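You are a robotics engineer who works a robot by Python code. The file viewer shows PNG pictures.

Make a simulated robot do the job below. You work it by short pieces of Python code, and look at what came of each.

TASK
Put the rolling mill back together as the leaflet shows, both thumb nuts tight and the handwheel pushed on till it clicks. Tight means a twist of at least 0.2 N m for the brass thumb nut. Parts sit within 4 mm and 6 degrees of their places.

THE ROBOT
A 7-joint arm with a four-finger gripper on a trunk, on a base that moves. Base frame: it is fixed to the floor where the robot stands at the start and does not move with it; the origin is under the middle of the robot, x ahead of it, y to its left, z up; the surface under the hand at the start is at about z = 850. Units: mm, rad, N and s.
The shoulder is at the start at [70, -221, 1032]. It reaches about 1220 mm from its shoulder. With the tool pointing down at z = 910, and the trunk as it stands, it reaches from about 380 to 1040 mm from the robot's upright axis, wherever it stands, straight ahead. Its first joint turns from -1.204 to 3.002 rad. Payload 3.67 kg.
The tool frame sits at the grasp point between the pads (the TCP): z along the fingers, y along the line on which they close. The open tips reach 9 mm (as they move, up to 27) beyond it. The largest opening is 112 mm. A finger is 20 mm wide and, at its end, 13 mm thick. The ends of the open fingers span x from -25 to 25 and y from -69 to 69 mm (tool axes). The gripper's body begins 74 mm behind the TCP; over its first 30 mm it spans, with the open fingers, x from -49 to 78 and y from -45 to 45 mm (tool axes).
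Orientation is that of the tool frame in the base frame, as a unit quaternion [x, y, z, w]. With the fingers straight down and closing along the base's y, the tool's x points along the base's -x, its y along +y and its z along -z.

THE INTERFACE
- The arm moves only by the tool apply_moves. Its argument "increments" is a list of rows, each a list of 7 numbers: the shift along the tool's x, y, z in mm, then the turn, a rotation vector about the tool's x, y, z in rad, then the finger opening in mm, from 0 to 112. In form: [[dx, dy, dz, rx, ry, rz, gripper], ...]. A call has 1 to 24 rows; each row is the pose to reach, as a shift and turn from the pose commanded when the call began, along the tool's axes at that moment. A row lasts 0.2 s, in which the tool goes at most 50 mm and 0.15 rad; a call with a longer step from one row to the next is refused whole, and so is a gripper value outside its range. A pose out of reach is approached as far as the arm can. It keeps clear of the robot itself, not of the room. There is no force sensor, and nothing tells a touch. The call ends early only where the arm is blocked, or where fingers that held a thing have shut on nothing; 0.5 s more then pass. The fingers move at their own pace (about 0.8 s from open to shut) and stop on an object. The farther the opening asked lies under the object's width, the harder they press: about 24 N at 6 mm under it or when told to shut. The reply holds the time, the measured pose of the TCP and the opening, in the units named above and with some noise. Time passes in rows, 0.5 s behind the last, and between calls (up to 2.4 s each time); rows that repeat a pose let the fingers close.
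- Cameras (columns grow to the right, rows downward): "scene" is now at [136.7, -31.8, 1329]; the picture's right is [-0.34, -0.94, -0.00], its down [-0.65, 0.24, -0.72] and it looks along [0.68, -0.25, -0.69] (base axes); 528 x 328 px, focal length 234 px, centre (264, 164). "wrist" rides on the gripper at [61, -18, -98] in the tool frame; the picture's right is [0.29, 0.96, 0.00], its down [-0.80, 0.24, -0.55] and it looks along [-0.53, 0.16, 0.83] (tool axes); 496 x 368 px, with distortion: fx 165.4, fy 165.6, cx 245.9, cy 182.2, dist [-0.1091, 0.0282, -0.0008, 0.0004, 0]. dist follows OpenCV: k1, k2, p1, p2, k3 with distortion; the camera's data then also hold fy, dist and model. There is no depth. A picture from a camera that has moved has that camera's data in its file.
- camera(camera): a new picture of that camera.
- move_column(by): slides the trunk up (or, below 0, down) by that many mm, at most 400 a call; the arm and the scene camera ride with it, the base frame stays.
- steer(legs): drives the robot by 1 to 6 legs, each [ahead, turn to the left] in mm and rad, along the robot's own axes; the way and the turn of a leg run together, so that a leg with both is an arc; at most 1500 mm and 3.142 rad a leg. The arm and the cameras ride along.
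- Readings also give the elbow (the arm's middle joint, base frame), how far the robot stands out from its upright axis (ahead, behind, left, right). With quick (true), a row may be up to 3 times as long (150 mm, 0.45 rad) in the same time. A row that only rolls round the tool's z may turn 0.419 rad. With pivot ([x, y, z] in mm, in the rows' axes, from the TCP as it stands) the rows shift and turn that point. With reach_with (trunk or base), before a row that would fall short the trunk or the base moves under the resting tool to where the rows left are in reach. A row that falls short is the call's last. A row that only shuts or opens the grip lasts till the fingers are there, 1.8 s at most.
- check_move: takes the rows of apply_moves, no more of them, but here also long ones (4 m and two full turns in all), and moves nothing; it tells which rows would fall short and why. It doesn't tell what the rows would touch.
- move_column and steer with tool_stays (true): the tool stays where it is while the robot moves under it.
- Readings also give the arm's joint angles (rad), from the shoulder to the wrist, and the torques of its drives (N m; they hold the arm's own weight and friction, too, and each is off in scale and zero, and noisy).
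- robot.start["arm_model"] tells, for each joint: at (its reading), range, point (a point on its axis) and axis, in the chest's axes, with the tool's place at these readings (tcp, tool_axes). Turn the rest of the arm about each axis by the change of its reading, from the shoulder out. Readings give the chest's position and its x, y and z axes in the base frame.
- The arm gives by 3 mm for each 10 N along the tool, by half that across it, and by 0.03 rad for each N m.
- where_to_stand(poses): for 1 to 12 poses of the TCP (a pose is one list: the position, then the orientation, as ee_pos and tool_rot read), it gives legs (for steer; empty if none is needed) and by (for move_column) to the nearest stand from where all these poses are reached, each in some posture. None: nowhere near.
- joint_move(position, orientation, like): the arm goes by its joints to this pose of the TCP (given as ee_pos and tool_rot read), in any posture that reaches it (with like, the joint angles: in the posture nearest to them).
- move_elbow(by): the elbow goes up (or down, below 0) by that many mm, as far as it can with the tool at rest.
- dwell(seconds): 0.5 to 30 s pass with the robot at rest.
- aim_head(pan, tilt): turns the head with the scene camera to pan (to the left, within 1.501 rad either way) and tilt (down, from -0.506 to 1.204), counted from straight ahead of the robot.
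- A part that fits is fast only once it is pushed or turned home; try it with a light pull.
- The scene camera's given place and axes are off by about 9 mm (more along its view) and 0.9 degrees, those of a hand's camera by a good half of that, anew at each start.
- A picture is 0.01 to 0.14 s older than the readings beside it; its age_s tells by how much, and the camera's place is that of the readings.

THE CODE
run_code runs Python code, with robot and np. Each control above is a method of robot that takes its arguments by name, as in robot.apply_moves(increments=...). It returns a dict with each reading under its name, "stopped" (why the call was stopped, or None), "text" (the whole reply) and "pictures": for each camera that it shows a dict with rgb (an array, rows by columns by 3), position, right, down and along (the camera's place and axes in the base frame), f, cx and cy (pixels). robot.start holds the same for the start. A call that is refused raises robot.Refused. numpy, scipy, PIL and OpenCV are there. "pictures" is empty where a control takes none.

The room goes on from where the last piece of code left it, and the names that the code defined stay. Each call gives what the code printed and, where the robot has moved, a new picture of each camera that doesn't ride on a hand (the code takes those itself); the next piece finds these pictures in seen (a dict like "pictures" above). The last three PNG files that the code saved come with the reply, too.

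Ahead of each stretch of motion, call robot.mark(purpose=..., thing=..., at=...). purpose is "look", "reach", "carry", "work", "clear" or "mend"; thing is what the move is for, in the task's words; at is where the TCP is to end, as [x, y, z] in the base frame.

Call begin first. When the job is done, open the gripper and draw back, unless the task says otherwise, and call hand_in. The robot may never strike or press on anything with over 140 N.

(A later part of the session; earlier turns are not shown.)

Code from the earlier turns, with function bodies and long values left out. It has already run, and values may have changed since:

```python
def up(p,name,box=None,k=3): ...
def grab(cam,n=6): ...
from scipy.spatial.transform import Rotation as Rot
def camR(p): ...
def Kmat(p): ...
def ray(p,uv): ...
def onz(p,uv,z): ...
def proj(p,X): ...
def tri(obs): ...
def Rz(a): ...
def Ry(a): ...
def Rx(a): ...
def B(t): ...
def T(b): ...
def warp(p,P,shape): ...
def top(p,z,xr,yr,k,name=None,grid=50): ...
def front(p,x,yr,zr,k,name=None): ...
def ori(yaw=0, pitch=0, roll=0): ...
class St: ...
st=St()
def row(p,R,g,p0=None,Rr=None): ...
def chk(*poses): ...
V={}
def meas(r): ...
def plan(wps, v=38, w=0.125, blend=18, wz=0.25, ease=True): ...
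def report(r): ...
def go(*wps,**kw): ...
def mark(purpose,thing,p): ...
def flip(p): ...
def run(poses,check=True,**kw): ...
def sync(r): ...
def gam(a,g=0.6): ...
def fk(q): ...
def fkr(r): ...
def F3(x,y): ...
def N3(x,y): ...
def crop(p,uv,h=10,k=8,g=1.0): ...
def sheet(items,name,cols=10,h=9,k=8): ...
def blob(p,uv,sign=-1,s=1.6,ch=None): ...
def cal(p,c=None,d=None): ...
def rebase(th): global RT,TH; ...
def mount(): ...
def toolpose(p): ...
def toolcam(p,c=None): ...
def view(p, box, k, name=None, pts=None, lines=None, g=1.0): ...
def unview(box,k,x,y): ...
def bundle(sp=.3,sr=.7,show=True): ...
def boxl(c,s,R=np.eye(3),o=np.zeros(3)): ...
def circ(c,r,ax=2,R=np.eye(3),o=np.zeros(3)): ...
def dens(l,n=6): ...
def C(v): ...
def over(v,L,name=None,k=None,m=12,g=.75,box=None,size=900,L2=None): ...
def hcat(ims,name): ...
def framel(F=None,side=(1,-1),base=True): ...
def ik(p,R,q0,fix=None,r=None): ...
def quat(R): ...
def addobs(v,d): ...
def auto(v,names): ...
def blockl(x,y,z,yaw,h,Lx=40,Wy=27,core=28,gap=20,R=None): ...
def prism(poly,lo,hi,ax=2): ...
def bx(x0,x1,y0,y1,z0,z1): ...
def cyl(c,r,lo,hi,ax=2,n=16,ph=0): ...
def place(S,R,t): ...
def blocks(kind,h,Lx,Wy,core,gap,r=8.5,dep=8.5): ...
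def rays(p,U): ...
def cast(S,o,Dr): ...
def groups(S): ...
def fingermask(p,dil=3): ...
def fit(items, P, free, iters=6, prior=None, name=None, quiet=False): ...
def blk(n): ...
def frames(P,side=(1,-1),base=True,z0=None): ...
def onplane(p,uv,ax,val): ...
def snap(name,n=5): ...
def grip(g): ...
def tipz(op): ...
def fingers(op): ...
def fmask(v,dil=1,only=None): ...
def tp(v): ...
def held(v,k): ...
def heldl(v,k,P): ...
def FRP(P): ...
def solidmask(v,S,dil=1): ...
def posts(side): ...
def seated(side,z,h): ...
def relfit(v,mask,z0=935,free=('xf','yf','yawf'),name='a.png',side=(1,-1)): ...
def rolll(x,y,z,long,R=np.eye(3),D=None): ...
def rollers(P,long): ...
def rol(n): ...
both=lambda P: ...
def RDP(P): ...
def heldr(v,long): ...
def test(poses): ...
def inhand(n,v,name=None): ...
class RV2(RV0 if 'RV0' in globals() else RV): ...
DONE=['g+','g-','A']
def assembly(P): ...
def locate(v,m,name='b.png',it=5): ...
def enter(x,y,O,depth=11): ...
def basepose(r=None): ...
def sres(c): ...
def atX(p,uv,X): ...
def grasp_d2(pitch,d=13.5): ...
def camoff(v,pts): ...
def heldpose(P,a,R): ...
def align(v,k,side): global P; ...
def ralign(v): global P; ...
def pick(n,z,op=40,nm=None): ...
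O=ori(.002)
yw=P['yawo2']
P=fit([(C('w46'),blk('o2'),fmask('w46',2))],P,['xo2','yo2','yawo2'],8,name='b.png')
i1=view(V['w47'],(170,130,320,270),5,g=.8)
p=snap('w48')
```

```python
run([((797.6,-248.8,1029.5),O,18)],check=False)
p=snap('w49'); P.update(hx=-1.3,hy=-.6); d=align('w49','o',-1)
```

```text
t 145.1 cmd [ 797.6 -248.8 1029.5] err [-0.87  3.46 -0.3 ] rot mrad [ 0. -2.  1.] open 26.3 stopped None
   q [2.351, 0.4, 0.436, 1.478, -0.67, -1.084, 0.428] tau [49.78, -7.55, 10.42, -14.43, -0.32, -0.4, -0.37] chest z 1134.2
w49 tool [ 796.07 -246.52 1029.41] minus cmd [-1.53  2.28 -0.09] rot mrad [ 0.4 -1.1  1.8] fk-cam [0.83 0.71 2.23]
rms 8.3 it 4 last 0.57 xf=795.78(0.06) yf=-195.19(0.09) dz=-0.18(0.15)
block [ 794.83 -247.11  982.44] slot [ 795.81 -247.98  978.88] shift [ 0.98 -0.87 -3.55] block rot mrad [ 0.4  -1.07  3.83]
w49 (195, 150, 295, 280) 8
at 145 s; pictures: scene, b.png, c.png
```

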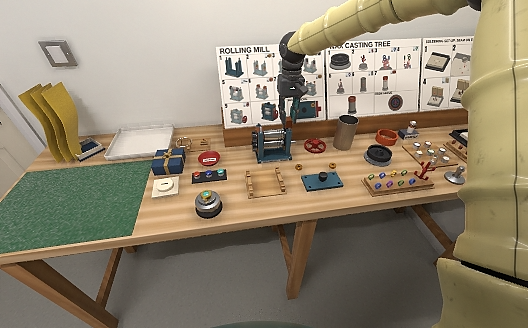

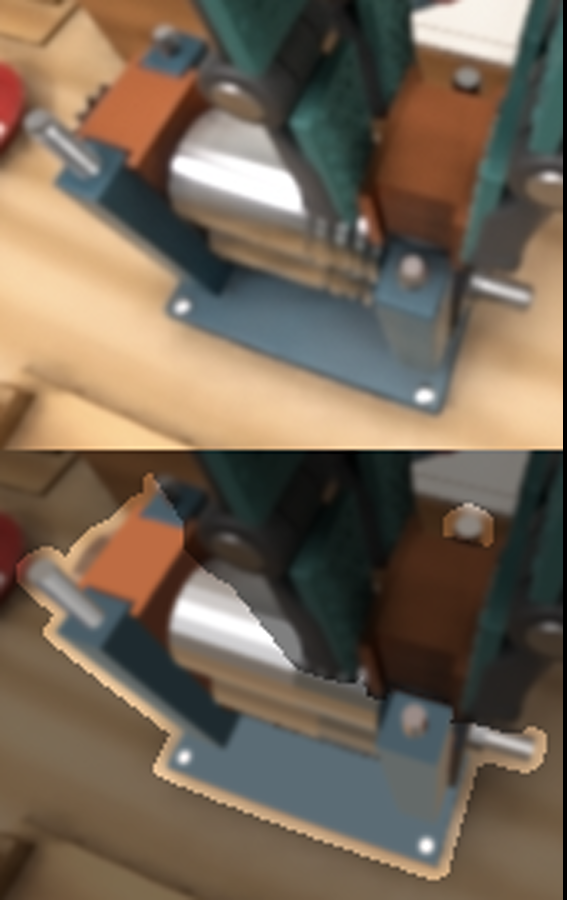

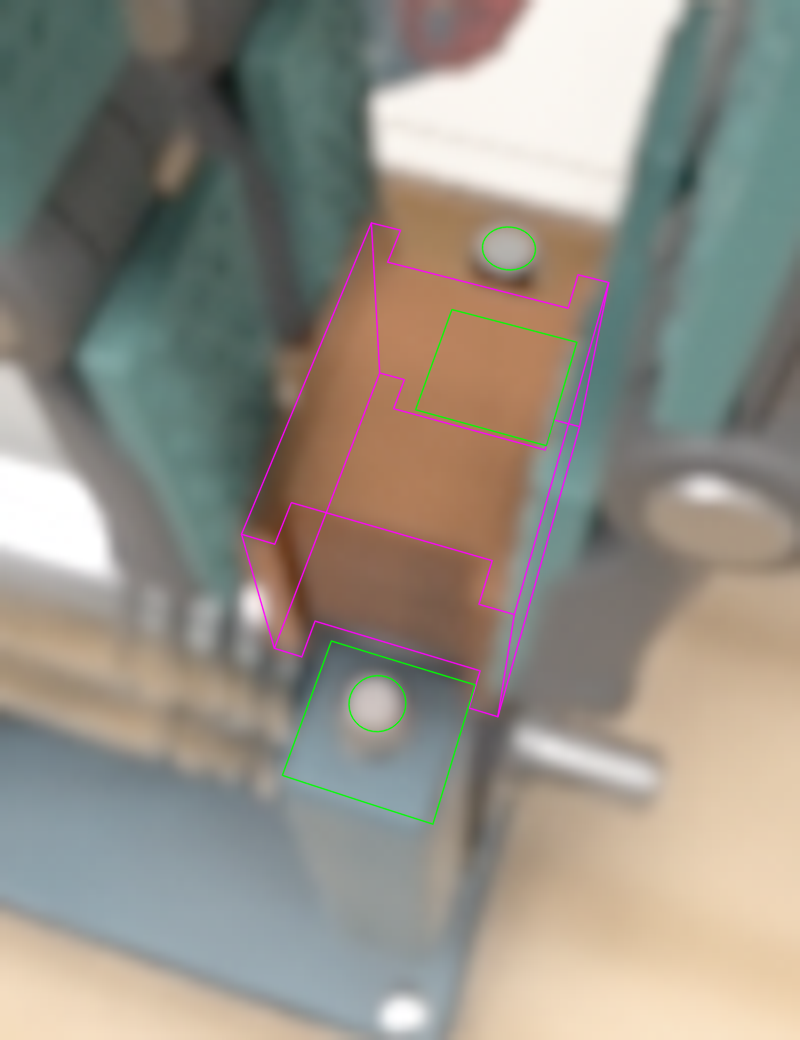

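```python
if enter(798.3,-249.3,O,9):
    go(((798.1,-249.2,997.3),O,18),v=7,ease=False)
p=snap('w50'); print(heldpose(P,*tp('w50'))[1])
over('w50',heldl('w50','o',P),'c.png',box=(185,150,305,280),k=8,L2=posts(-1),g=.8);
def caps(P):
    S=[bx(-P['cx'],P['cx'],-P['cy'],P['cy'],0,P['ct']),cyl((0,0),P['kn'],P['ct'],P['k0'],2,12),cyl((0,0),P['kr'],P['k0'],P['k1'],2,16)]
    return S+[cyl((sx*P['ha'],sy*P['hb']),P['hr'],P['ct'],P['ct']+.05+.03*(2*sx+sy+3),2,12) for sx in (1,-1) for sy in (1,-1)]
capf=lambda P: place(caps(P),Rz(P['yawc']),(P['xc'],P['yc'],P['zt']))
P.update(xc=612.8,yc=-334.7,yawc=0,cx=34,cy=65,ct=11,kn=8,k0=20,k1=36,kr=13,ha=24.1,hb=53,hr=4.8)
P=fit([(C(v),capf,fmask(v,2)) for v in ['w2','w3','w27','w39','w5']],P,['xc','yc','yawc','cx','cy','ct','k0','k1','kr','ha','hb','hr'],5,name='a.png')
```

```text
t 146.4 cmd [ 798.3 -249.3 1020.5] err [-0.26  2.09  0.1 ] rot mrad [ 4.  1. -3.] open 26.3 stopped None
   q [2.34, 0.403, 0.433, 1.477, -0.67, -1.075, 0.424] tau [49.06, -8.01, 9.01, -13.56, -0.81, -0.32, -0.35] chest z 1134.1
free True
t 147.6 cmd [ 798.1 -249.2  997.3] err [-1.68  1.19  1.3 ] rot mrad [ 2.  2. -3.] open 26.3 stopped None
   q [2.318, 0.398, 0.422, 1.485, -0.674, -1.042, 0.428] tau [48.72, -7.7, 7.55, -14.62, -1.21, -0.1, -0.43] chest z 1134.2
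w50 tool [ 797.84 -247.15  998.78] minus cmd [-0.26  2.05  1.48] rot mrad [ 5.1  1.  -2.9] fk-cam [-0.41 -1.19  1.24]
[ 796.5 -247.5  951.8]
w50 (185, 150, 305, 280) 8
rms 6.5 it 4 last 0.52 xc=611.69(0.03) yc=-334.62(0.04) yawc=0.005(0.001) cx=34.57(0.04) cy=65.94(0.06) ct=12.80(0.06) k0=20.23(0.18) k1=40.31(0.08) kr=15.33(0.07) ha=23.91(0.08) hb=53.33(0.09) hr=4.10(0.09)
at 148 s; pictures: scene, c.png, a.png
```

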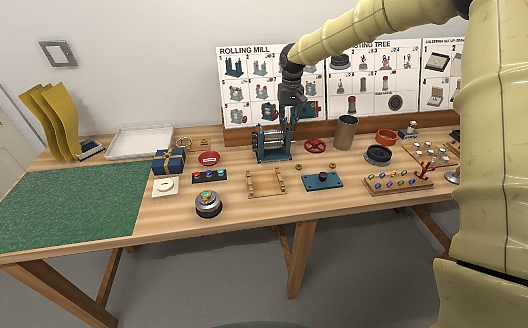

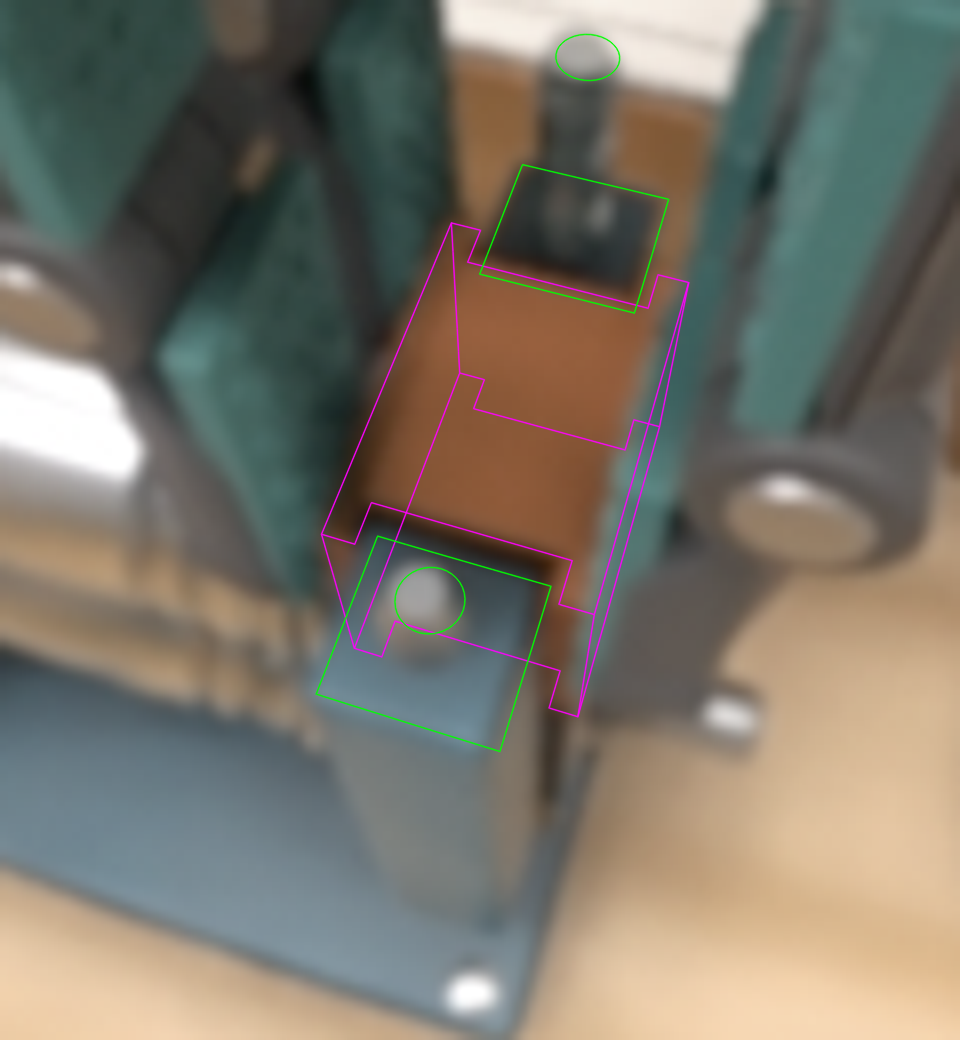

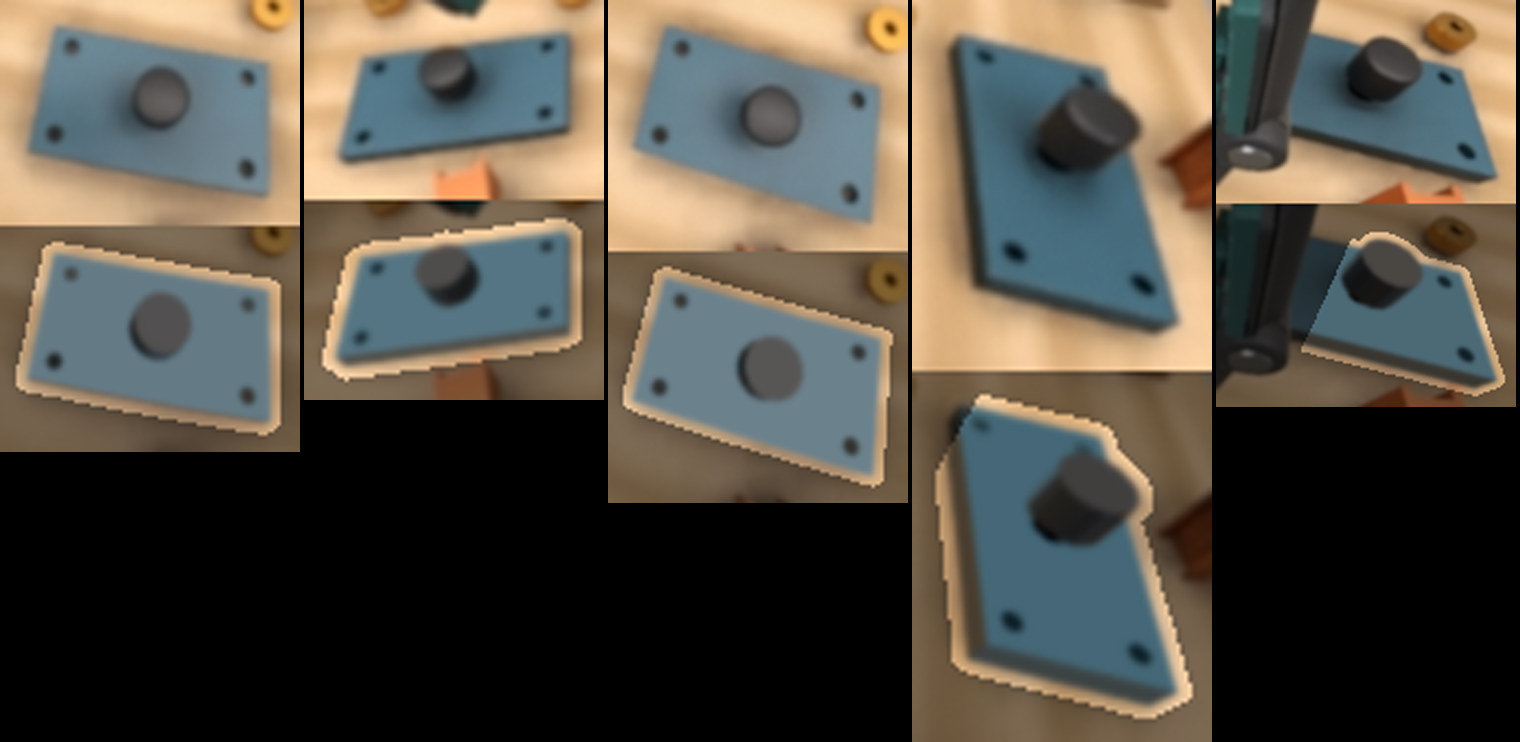

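```python
mark('clear','second orange top block',(797,-248,1030))
grip(40); DONE.append('o-'); p=snap('w51')
i1=over('w51',seated(-1,947.4,31.6)[1:2],box=(185,150,305,280),k=6,L2=posts(-1),g=.8); hcat([i1],'c.png')
mark('reach','cap plate',(611.7,-334.6,893.5))
O=ori(.005)
go(((797.5,-248.5,1036),O,46),((740,-265,1036),O,46),((614,-333,975),O,46),((611.2,-335,935),O,46))
p=snap('w52'); view(p,(0,0,496,368),3,'a.png')
P=fit([(C('w52'),capf,fmask('w52',2))],P,['xc','yc','yawc'],6,name='b.png')
```

```text
t 148.4 cmd [ 798.1 -249.2  997.3] err [-0.52  0.34  1.9 ] rot mrad [ 2.  2. -3.] open 40.1 stopped None
   q [2.316, 0.4, 0.422, 1.482, -0.674, -1.044, 0.426] tau [49.06, -7.77, 7.81, -11.97, -0.21, -0.64, -0.47] chest z 1134.2
w51 tool [ 797.33 -249.3   997.13] minus cmd [-0.77 -0.1  -0.17] rot mrad [ 5.1  3.3 -3.3] fk-cam [ 0.85 -0.83  2.24]
w51 (185, 150, 305, 280) 6
t 150.6 cmd [ 611.2 -335.   935. ] err [-2.26 -0.81  3.9 ] rot mrad [4. 1. 2.] open 46.1 stopped None
   q [2.564, 0.585, 0.182, 1.995, -0.885, -0.792, 0.546] tau [36.17, -16.39, 9.25, -9.62, -0.18, -0.58, -0.38] chest z 1134.3
w52 tool [ 609.98 -337.3   937.45] minus cmd [-1.22 -2.3   2.45] rot mrad [ 3.5 -0.7  2.5] fk-cam [0.56 1.05 2.19]
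rms 11.3 it 3 last 0.14 xc=611.46(0.08) yc=-335.81(0.09) yawc=0.001(0.002)
at 151 s; pictures: scene, c.png, a.png, b.png
```

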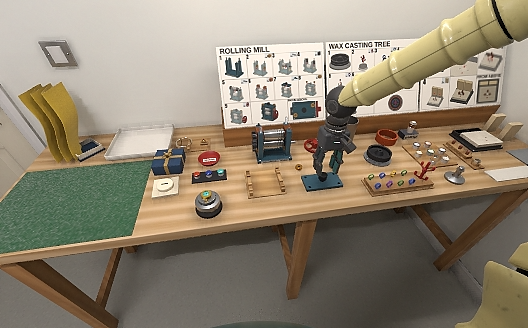

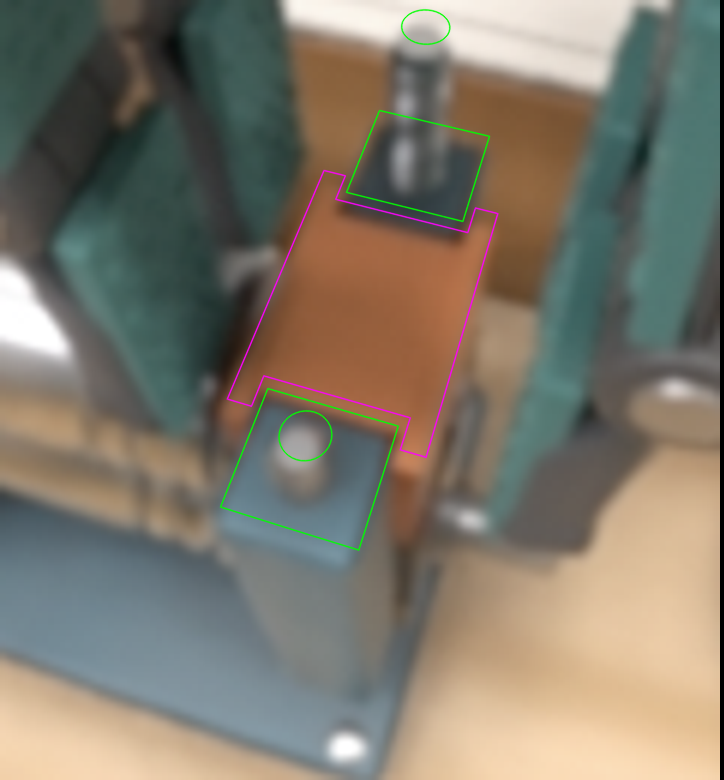

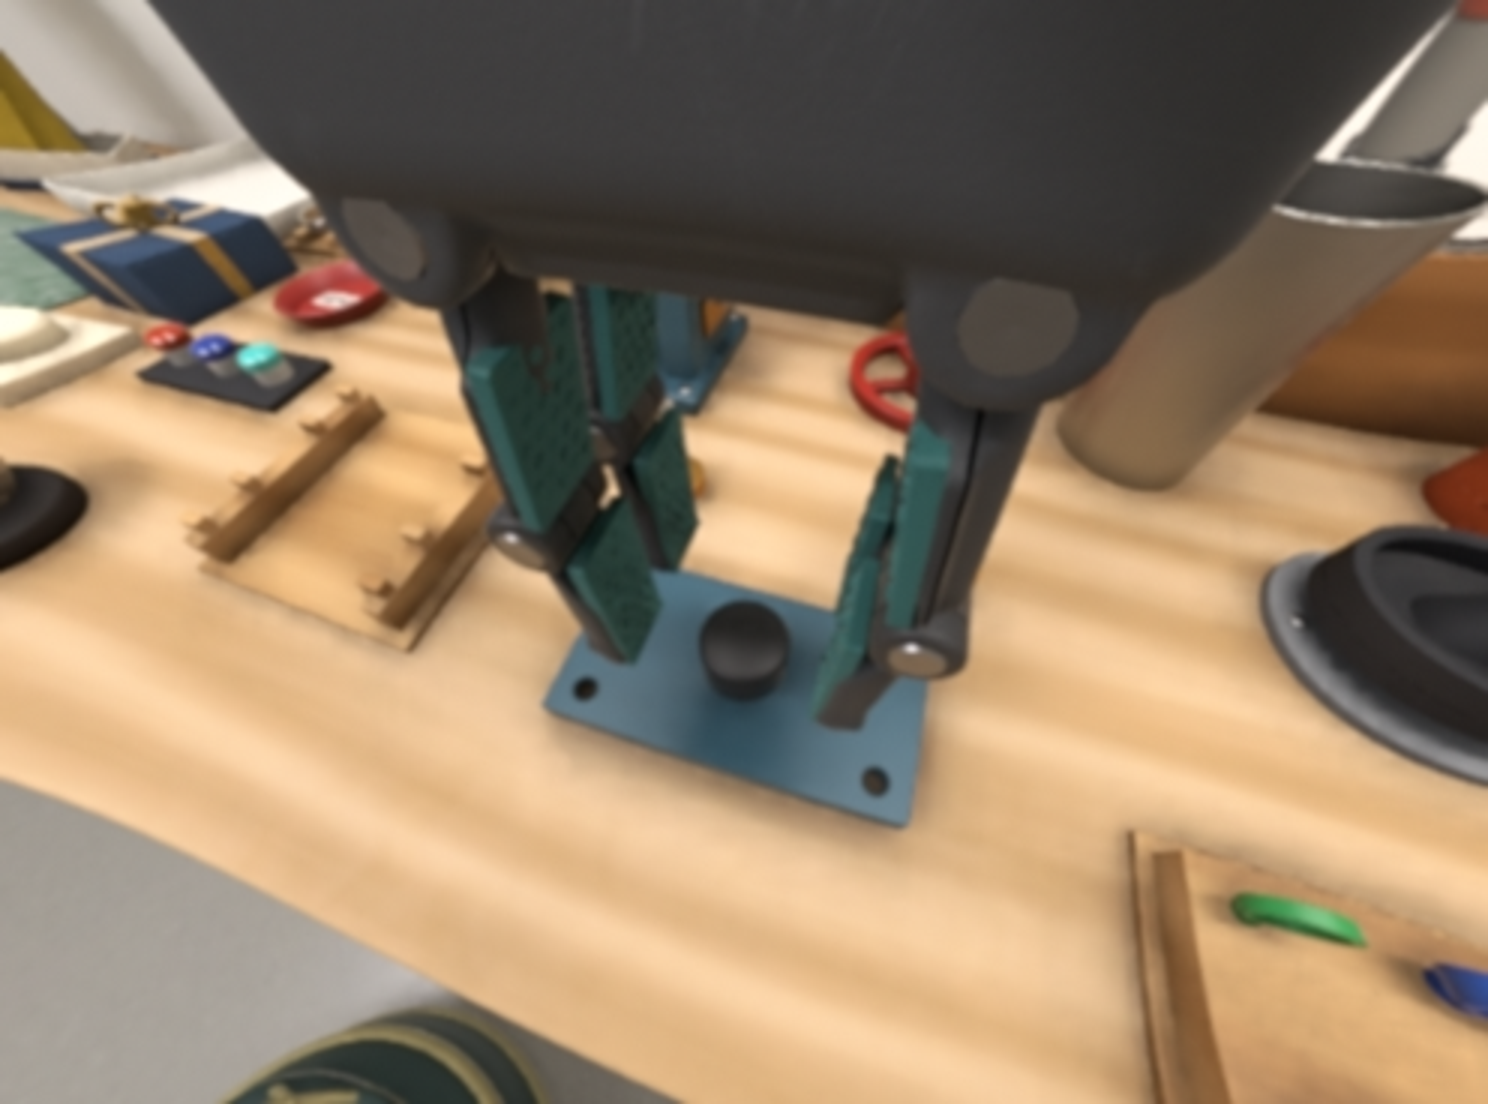

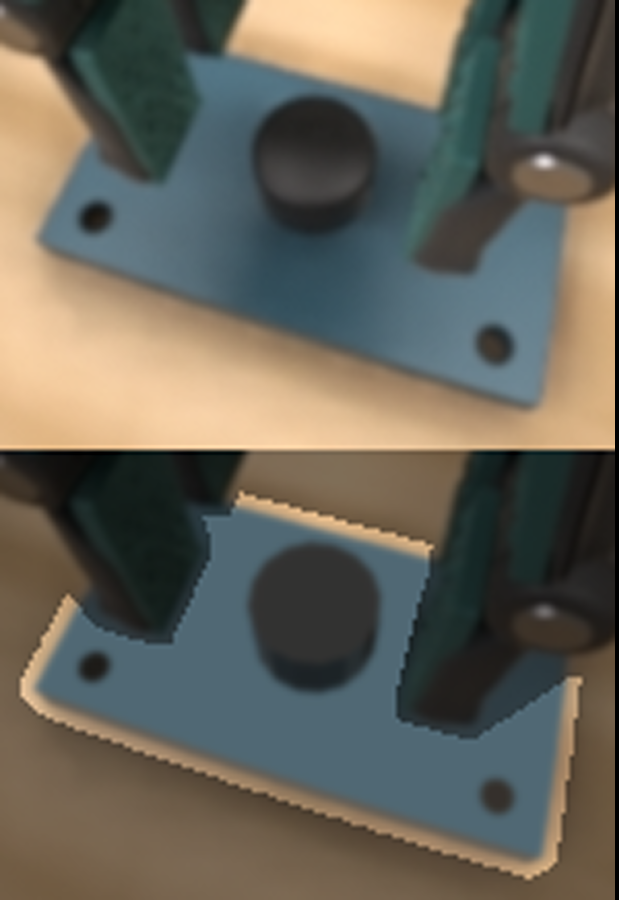

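```python
O=Rx(-.002)@ori(.001)
go(((612.2,-334.4,892.5),O,44),v=16)
if st.mp[2]-st.p[2]>4.5: raise RuntimeError('touch')
grip(18); p=snap('w53')
mark('carry','cap plate',(796.7,-194.4,1022))
go(((614,-332,990),O,18),((700,-250,1072),O,18),((796.7,-195,1072),O,18),((796.7,-195,1057),O,18),v=30,blend=14)
p=snap('w54'); view(p,(0,0,496,368),3,'a.png')
HREF=ori()
def heldc(v):
    a,R=tp(v); return lambda P: place(caps(P),*heldpose(P,a,R))
a,R=tp('w53'); Ru=R@HREF.T; h=Ru.T@(np.array([611.7,-334.6,P['zt']])-a); e=Rot.from_matrix(Ru.T).as_rotvec(); print(h,e*1000)
P.update(hx=h[0],hy=-.4,hz=h[2],rx=e[0],ry=e[1],rz=e[2])
for v in ('w53','w54'): Q=fit([(C(v),heldc(v),fmask(v,2))],P,['hx','hy','hz','rz'],6,name='b.png')
hcat([view(V[v],(130,130,350,300),3.4,g=.8) for v in ('w53','w54')],'c.png')
```

```text
t 151.9 cmd [ 612.2 -334.4  892.5] err [0.23 0.71 2.7 ] rot mrad [-4.  1. -4.] open 42.4 stopped None
   q [2.489, 0.562, 0.173, 1.993, -0.925, -0.721, 0.59] tau [37.48, -13.82, 8.11, -8.81, -0.39, -0.33, -0.37] chest z 1134.4
t 152.7 cmd [ 612.2 -334.4  892.5] err [0.29 2.01 2.6 ] rot mrad [-4.  1. -4.] open 28.4 stopped None
   q [2.491, 0.562, 0.175, 1.991, -0.923, -0.723, 0.59] tau [37.38, -13.7, 8.42, -7.86, 0.08, -0.46, -0.25] chest z 1134.4
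w53 tool [ 613.31 -333.88  895.43] minus cmd [1.11 0.52 2.93] rot mrad [-1.5  0.7 -1.8] fk-cam [-0.43  0.98  2.24]
t 156.1 cmd [ 796.7 -195.  1057. ] err [-2.18  0.47  2.1 ] rot mrad [-2.  1. -4.] open 28.4 stopped None
   q [2.368, 0.335, 0.468, 1.463, -0.628, -1.117, 0.468] tau [53.99, -4.9, 10.92, -16.5, -0.12, -0.53, -0.38] chest z 1133.1
w54 tool [ 795.92 -194.81 1058.17] minus cmd [-0.78  0.19  1.17] rot mrad [-2.  -0.1 -1.5] fk-cam [ 0.23  1.37 -0.02]
[ -1.58  -0.56 -45.14] [ 3.49 -0.74  0.81]
rms 10.4 it 4 last 0.09 hx=-0.51(0.06) hy=0.11(0.06) hz=-45.85(0.11) rz=0.000(0.001)
rms 7.3 it 4 last 0.01 hx=-1.60(0.05) hy=0.30(0.05) hz=-44.82(0.08) rz=0.001(0.001)
at 156 s; pictures: scene, a.png, b.png, c.png
```

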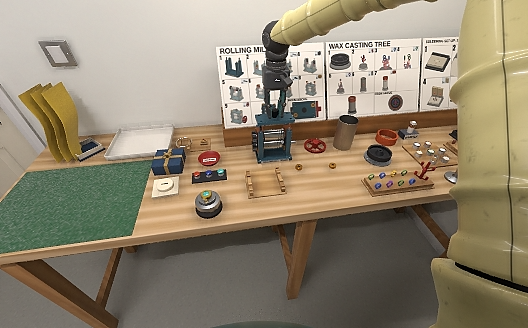

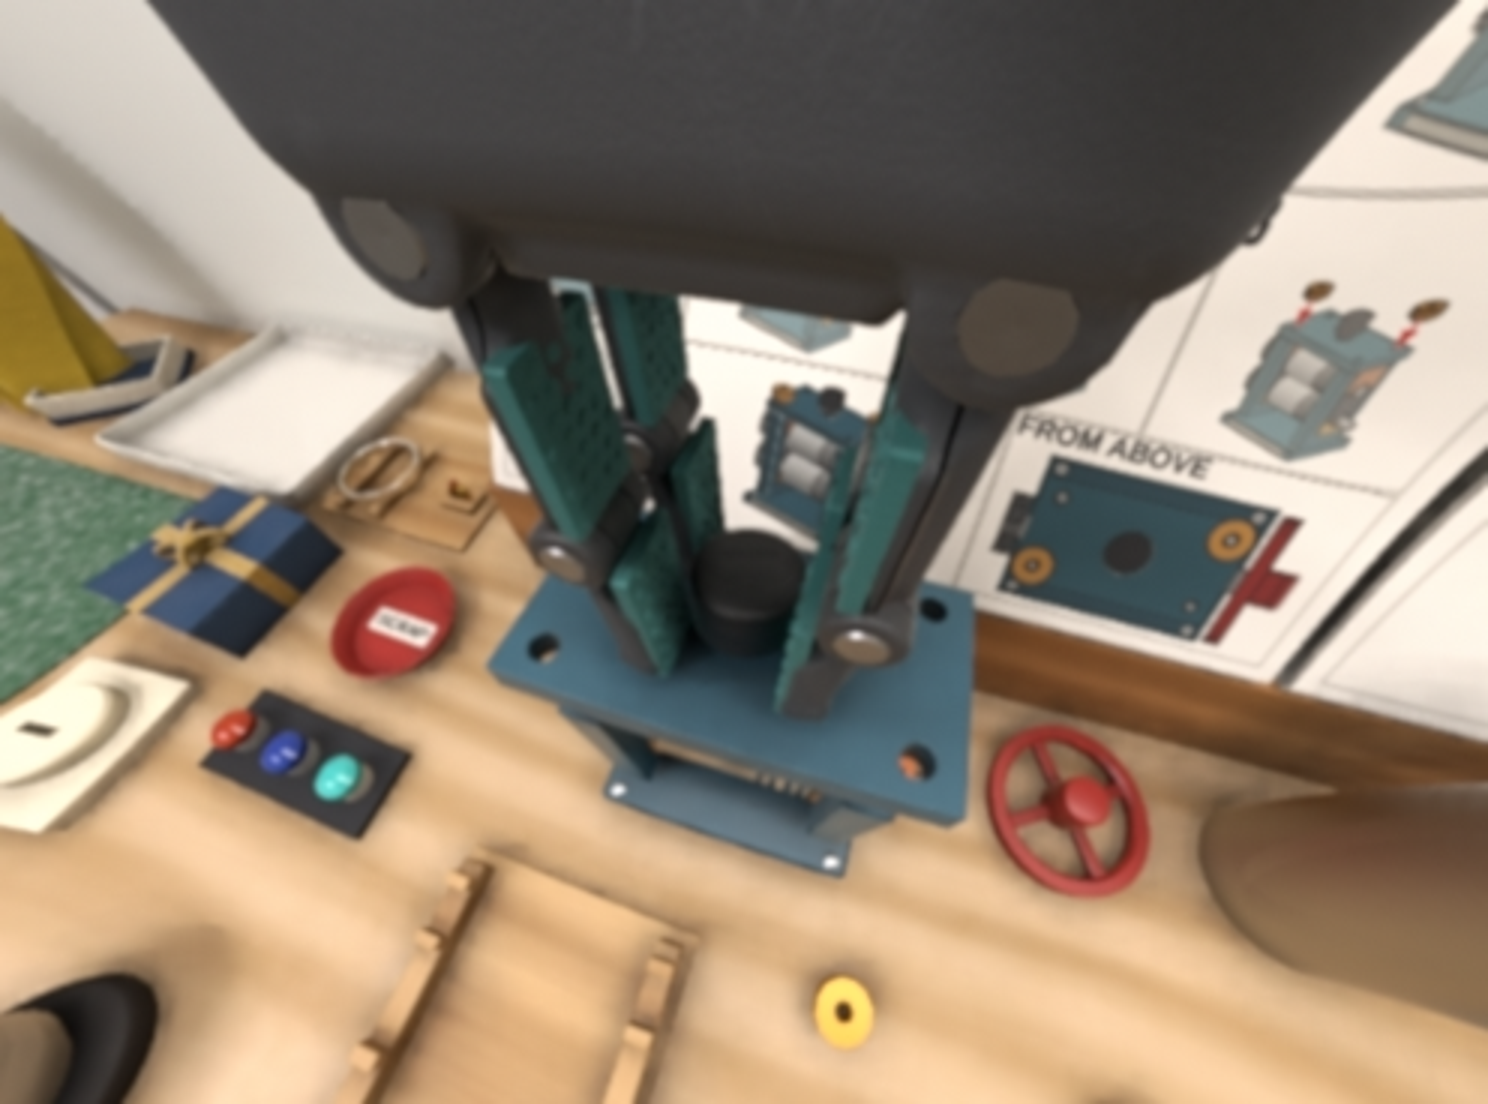

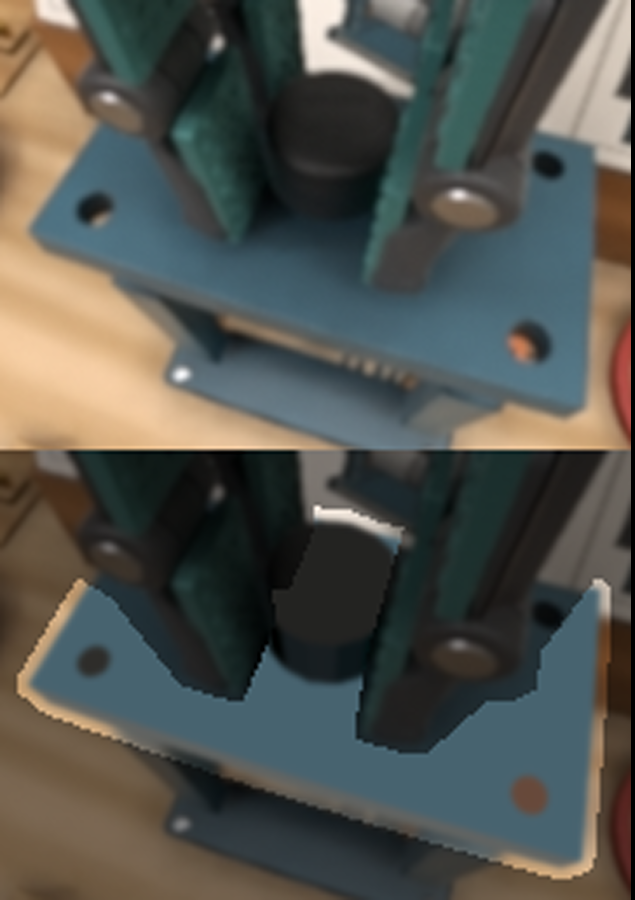

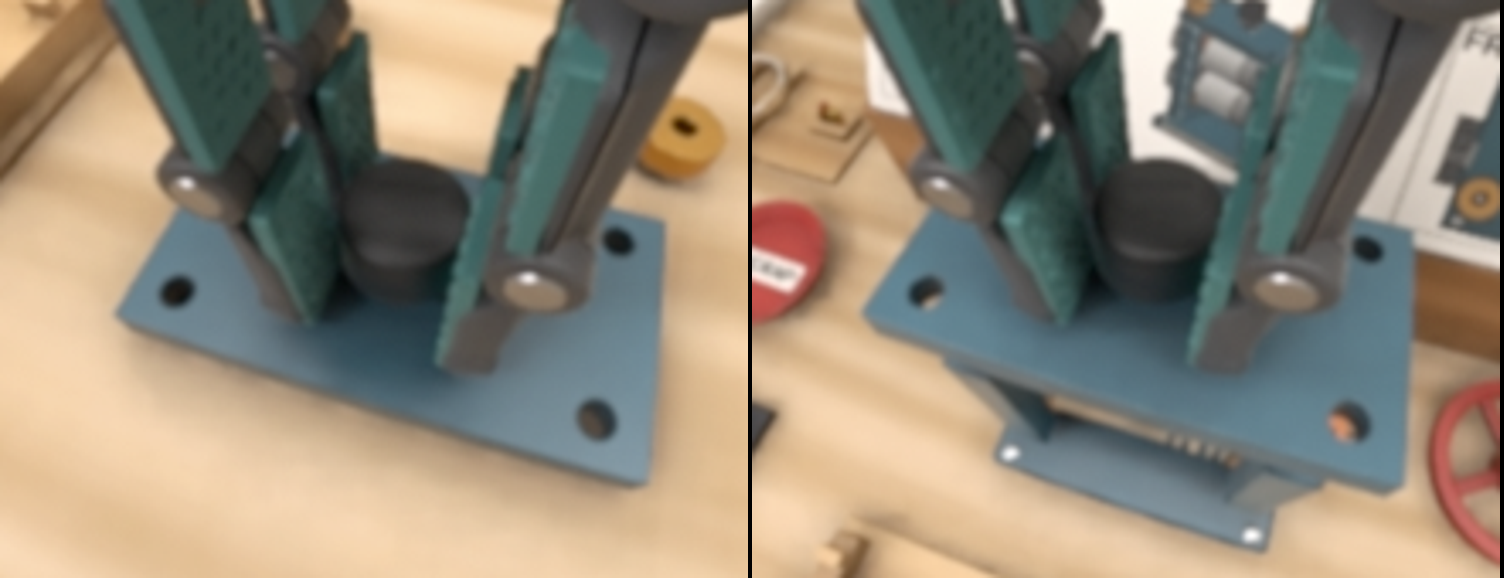

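```python
P.update(hr=4.6,ha=24.1,hb=52.9,ct=12.3,kr=15,k1=40.2)
def capmask(v):
    m=fmask(v,0); a=V[v]['rgb'].astype(int)
    return m
Q=fit([(C('w53'),heldc('w53'),capmask('w53'))],P,['hx','hy','hz','rz','cx','cy','hr'],6)
P.update(cx=Q['cx'],cy=Q['cy'],hr=Q['hr'])
Q=fit([(C('w53'),heldc('w53'),capmask('w53'))],Q,['hx','hy','hz','rz','rx','ry'],6)
def capfit(v,Q0,name='a.png'):
    f=heldc(v)
    Q=fit([(C(v),lambda P:f(P)+assembly(P),capmask(v))],Q0,['hx','hy','hz','rz','rx','ry','xf','yf'],6,name=name)
    R,t=heldpose(Q,*tp(v)); print('cap',t,'rot',Rot.from_matrix(R).as_rotvec()*1000,'frame',Q['xf'],Q['yf'])
    return Q
Q54=capfit('w54',{**Q,'ry':.04,'hx':-2})
def capl(v,Q):
    R,t=heldpose(Q,*tp(v)); return boxl((0,0,Q['ct']/2),(2*Q['cx'],2*Q['cy'],Q['ct']),R,t)+sum([circ((sx*24.1,sy*52.9,z),Q['hr'],2,R,t) for sx in (1,-1) for sy in (1,-1) for z in (0,Q['ct'])],[])+circ((0,0,Q['k1']),15,2,R,t)
over('w54',capl('w54',Q54),'b.png',size=1450,L2=posts(1)+posts(-1))
d54=camoff('w54',{'nut1':None,'bFL':None,'bFR':None,'Lknob':F3(1128,552),'Lnut1':F3(1033,566),'Lnut2':F3(1231,540),'gem':F3(337,776)})
```

```text
rms 11.2 it 5 last 0.07 hx=-0.58(0.12) hy=0.05(0.07) hz=-44.91(0.22) rz=-0.000(0.001) cx=34.77(0.11) cy=65.69(0.14) hr=4.27(0.12)
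rms 11.2 it 2 last 0.05 hx=-0.47(0.08) hy=0.08(0.07) hz=-44.73(0.13) rz=-0.000(0.002) rx=0.005(0.004) ry=-0.015(0.005)
rms 8.5 it 3 last 0.14 hx=-2.05(0.07) hy=0.10(0.05) hz=-45.25(0.10) rz=0.000(0.001) rx=0.007(0.003) ry=0.050(0.004) xf=796.39(0.08) yf=-194.36(0.11)
cap [ 793.88 -194.9  1012.93] rot [ 3.33 49.74 -0.47] frame 796.3901383839634 -194.36426283801032
w54 (149, 153, 336, 288) 7
w54 offset [-0.28 -0.21  0.17] [ 0.72 -2.3   1.07] res px 0.2422959144162655
at 156 s; pictures: a.png, b.png
```

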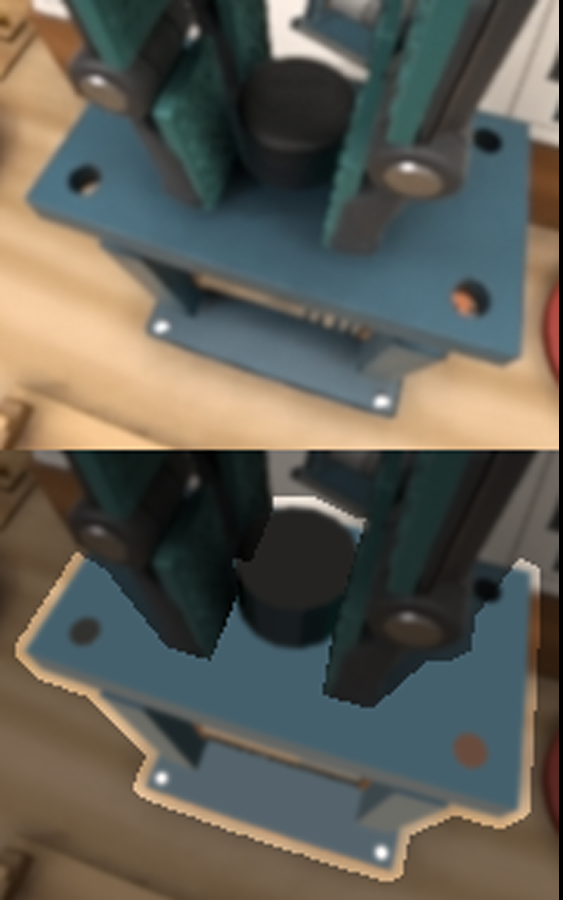

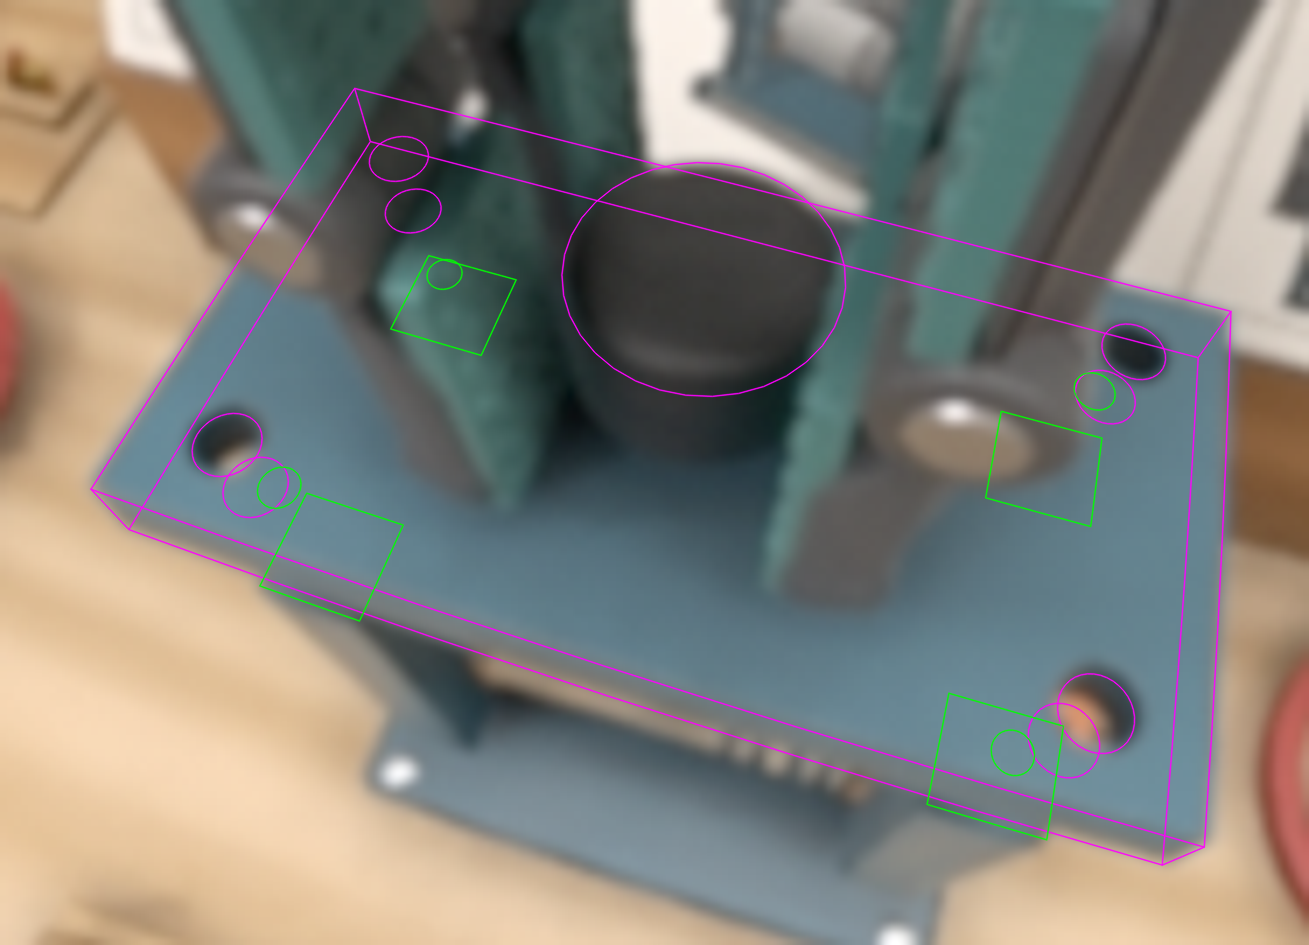

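```python
def about(pt,D,shift):
    # new commanded pose: turn by D about the point pt (given relative to the TCP, table axes), then shift
    return st.p+pt-D@pt+np.array(shift,float),D@st.R
t,O=about(np.array([-2.2,0,-45.2]),Ry(-.052),(2.4,.5,-2.5))
run([(t,O,18)],check=False)
p=snap('w55'); Q55=capfit('w55',Q54)
over('w55',capl('w55',Q55),'b.png',size=1450,L2=posts(1)+posts(-1));
```

```text
t 156.7 cmd [ 796.75 -194.5  1054.55] err [-0.35 -0.52  2.05] rot mrad [ 3.  1. -2.] open 28.4 stopped None
   q [2.386, 0.34, 0.456, 1.499, -0.651, -1.049, 0.489] tau [53.24, -5.3, 11.67, -16.5, -0.24, -0.62, -0.52] chest z 1133.1
w55 tool [ 796.35 -194.72 1054.7 ] minus cmd [-0.4  -0.22  0.15] rot mrad [ 3.6  1.  -2.4] fk-cam [0.67 0.41 1.54]
rms 9.0 it 2 last 0.13 hx=-2.16(0.08) hy=0.10(0.06) hz=-45.29(0.11) rz=0.000(0.002) rx=0.013(0.003) ry=0.054(0.004) xf=796.09(0.07) yf=-194.61(0.09)
cap [ 796.5  -194.55 1009.36] rot [14.58  3.31 -1.14] frame 796.0932482549471 -194.61262499304223
w55 (149, 153, 336, 288) 7
at 157 s; pictures: scene, a.png, b.png
```

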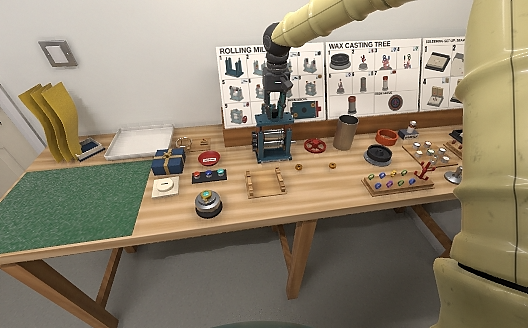

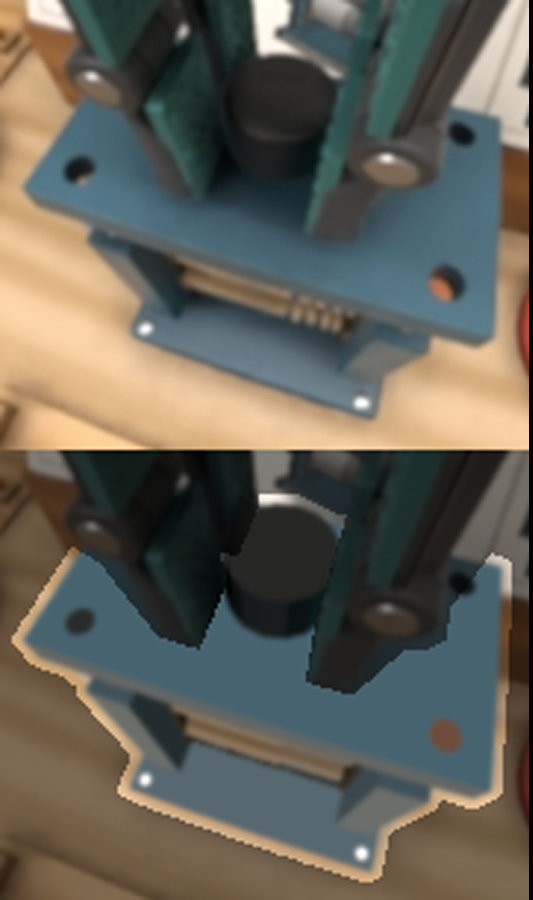

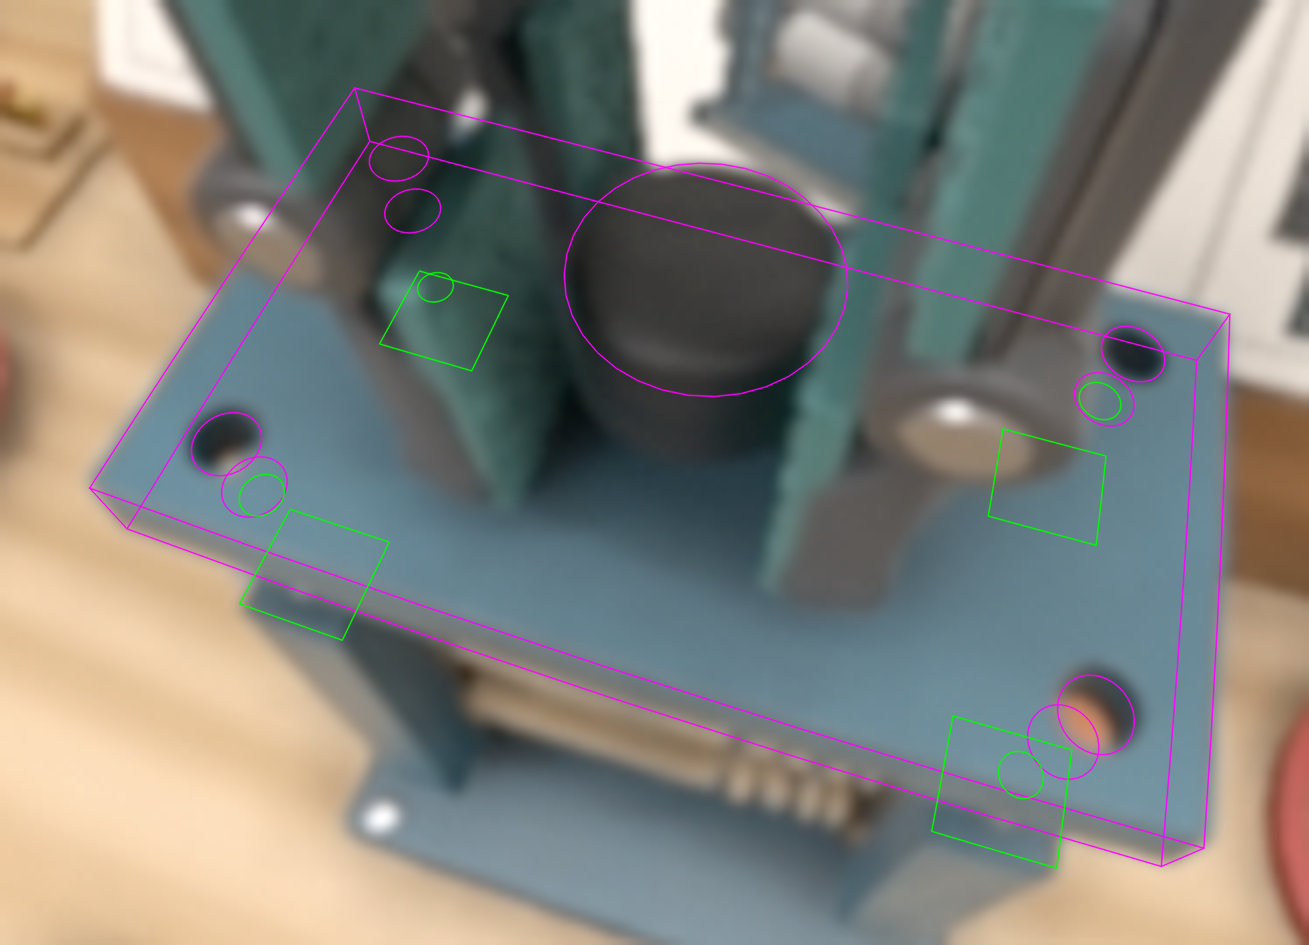

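```python
O=Rx(-.003)@st.R
if enter(796.4,-194.4,O,8.5):
    go(((796.4,-194.4,1031),O,18),v=5,ease=False)
    if st.mp[2]-st.p[2]<3.6: go(((796.4,-194.4,1022),O,18),v=4,ease=False)
p=snap('w56'); Q56=capfit('w56',Q55)
view(p,(100,120,400,330),5,'b.png',g=.8);
```

```text
t 158.1 cmd [ 796.4  -194.4  1046.05] err [0.61 0.03 1.55] rot mrad [8. 2. 0.] open 28.4 stopped None
   q [2.377, 0.339, 0.452, 1.501, -0.653, -1.037, 0.489] tau [53.75, -6.58, 10.26, -16.41, -0.76, -0.66, -0.53] chest z 1133.1
free True
t 159.3 cmd [ 796.4 -194.4 1031. ] err [ 1.08 -0.66  0.9 ] rot mrad [-3.  4. -4.] open 28.4 stopped None
   q [2.365, 0.332, 0.443, 1.508, -0.656, -1.018, 0.494] tau [53.76, -5.96, 9.76, -16.85, -0.67, -0.35, -0.2] chest z 1133.1
t 160.1 cmd [ 796.4 -194.4 1022. ] err [-0.21  0.26  4.5 ] rot mrad [-2. -0. -2.] open 28.4 stopped None
   q [2.358, 0.337, 0.449, 1.515, -0.672, -1.009, 0.506] tau [51.12, -4.7, 10.04, -15.11, -0.23, -0.12, -0.36] chest z 1132.9
w56 tool [ 795.59 -193.43 1025.28] minus cmd [-0.81  0.97  3.28] rot mrad [ 2.3  0.2 -2.8] fk-cam [ 0.81 -0.54  1.8 ]
rms 10.1 it 5 last 0.19 hx=-1.10(0.10) hy=0.24(0.06) hz=-45.01(0.18) rz=-0.002(0.002) rx=-0.004(0.004) ry=0.043(0.007) xf=796.06(0.07) yf=-193.11(0.09)
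cap [ 796.82 -193.31  980.27] rot [-6.25 -9.14 -3.56] frame 796.0641190909544 -193.11383957422882
at 160 s; pictures: scene, a.png, b.png
```

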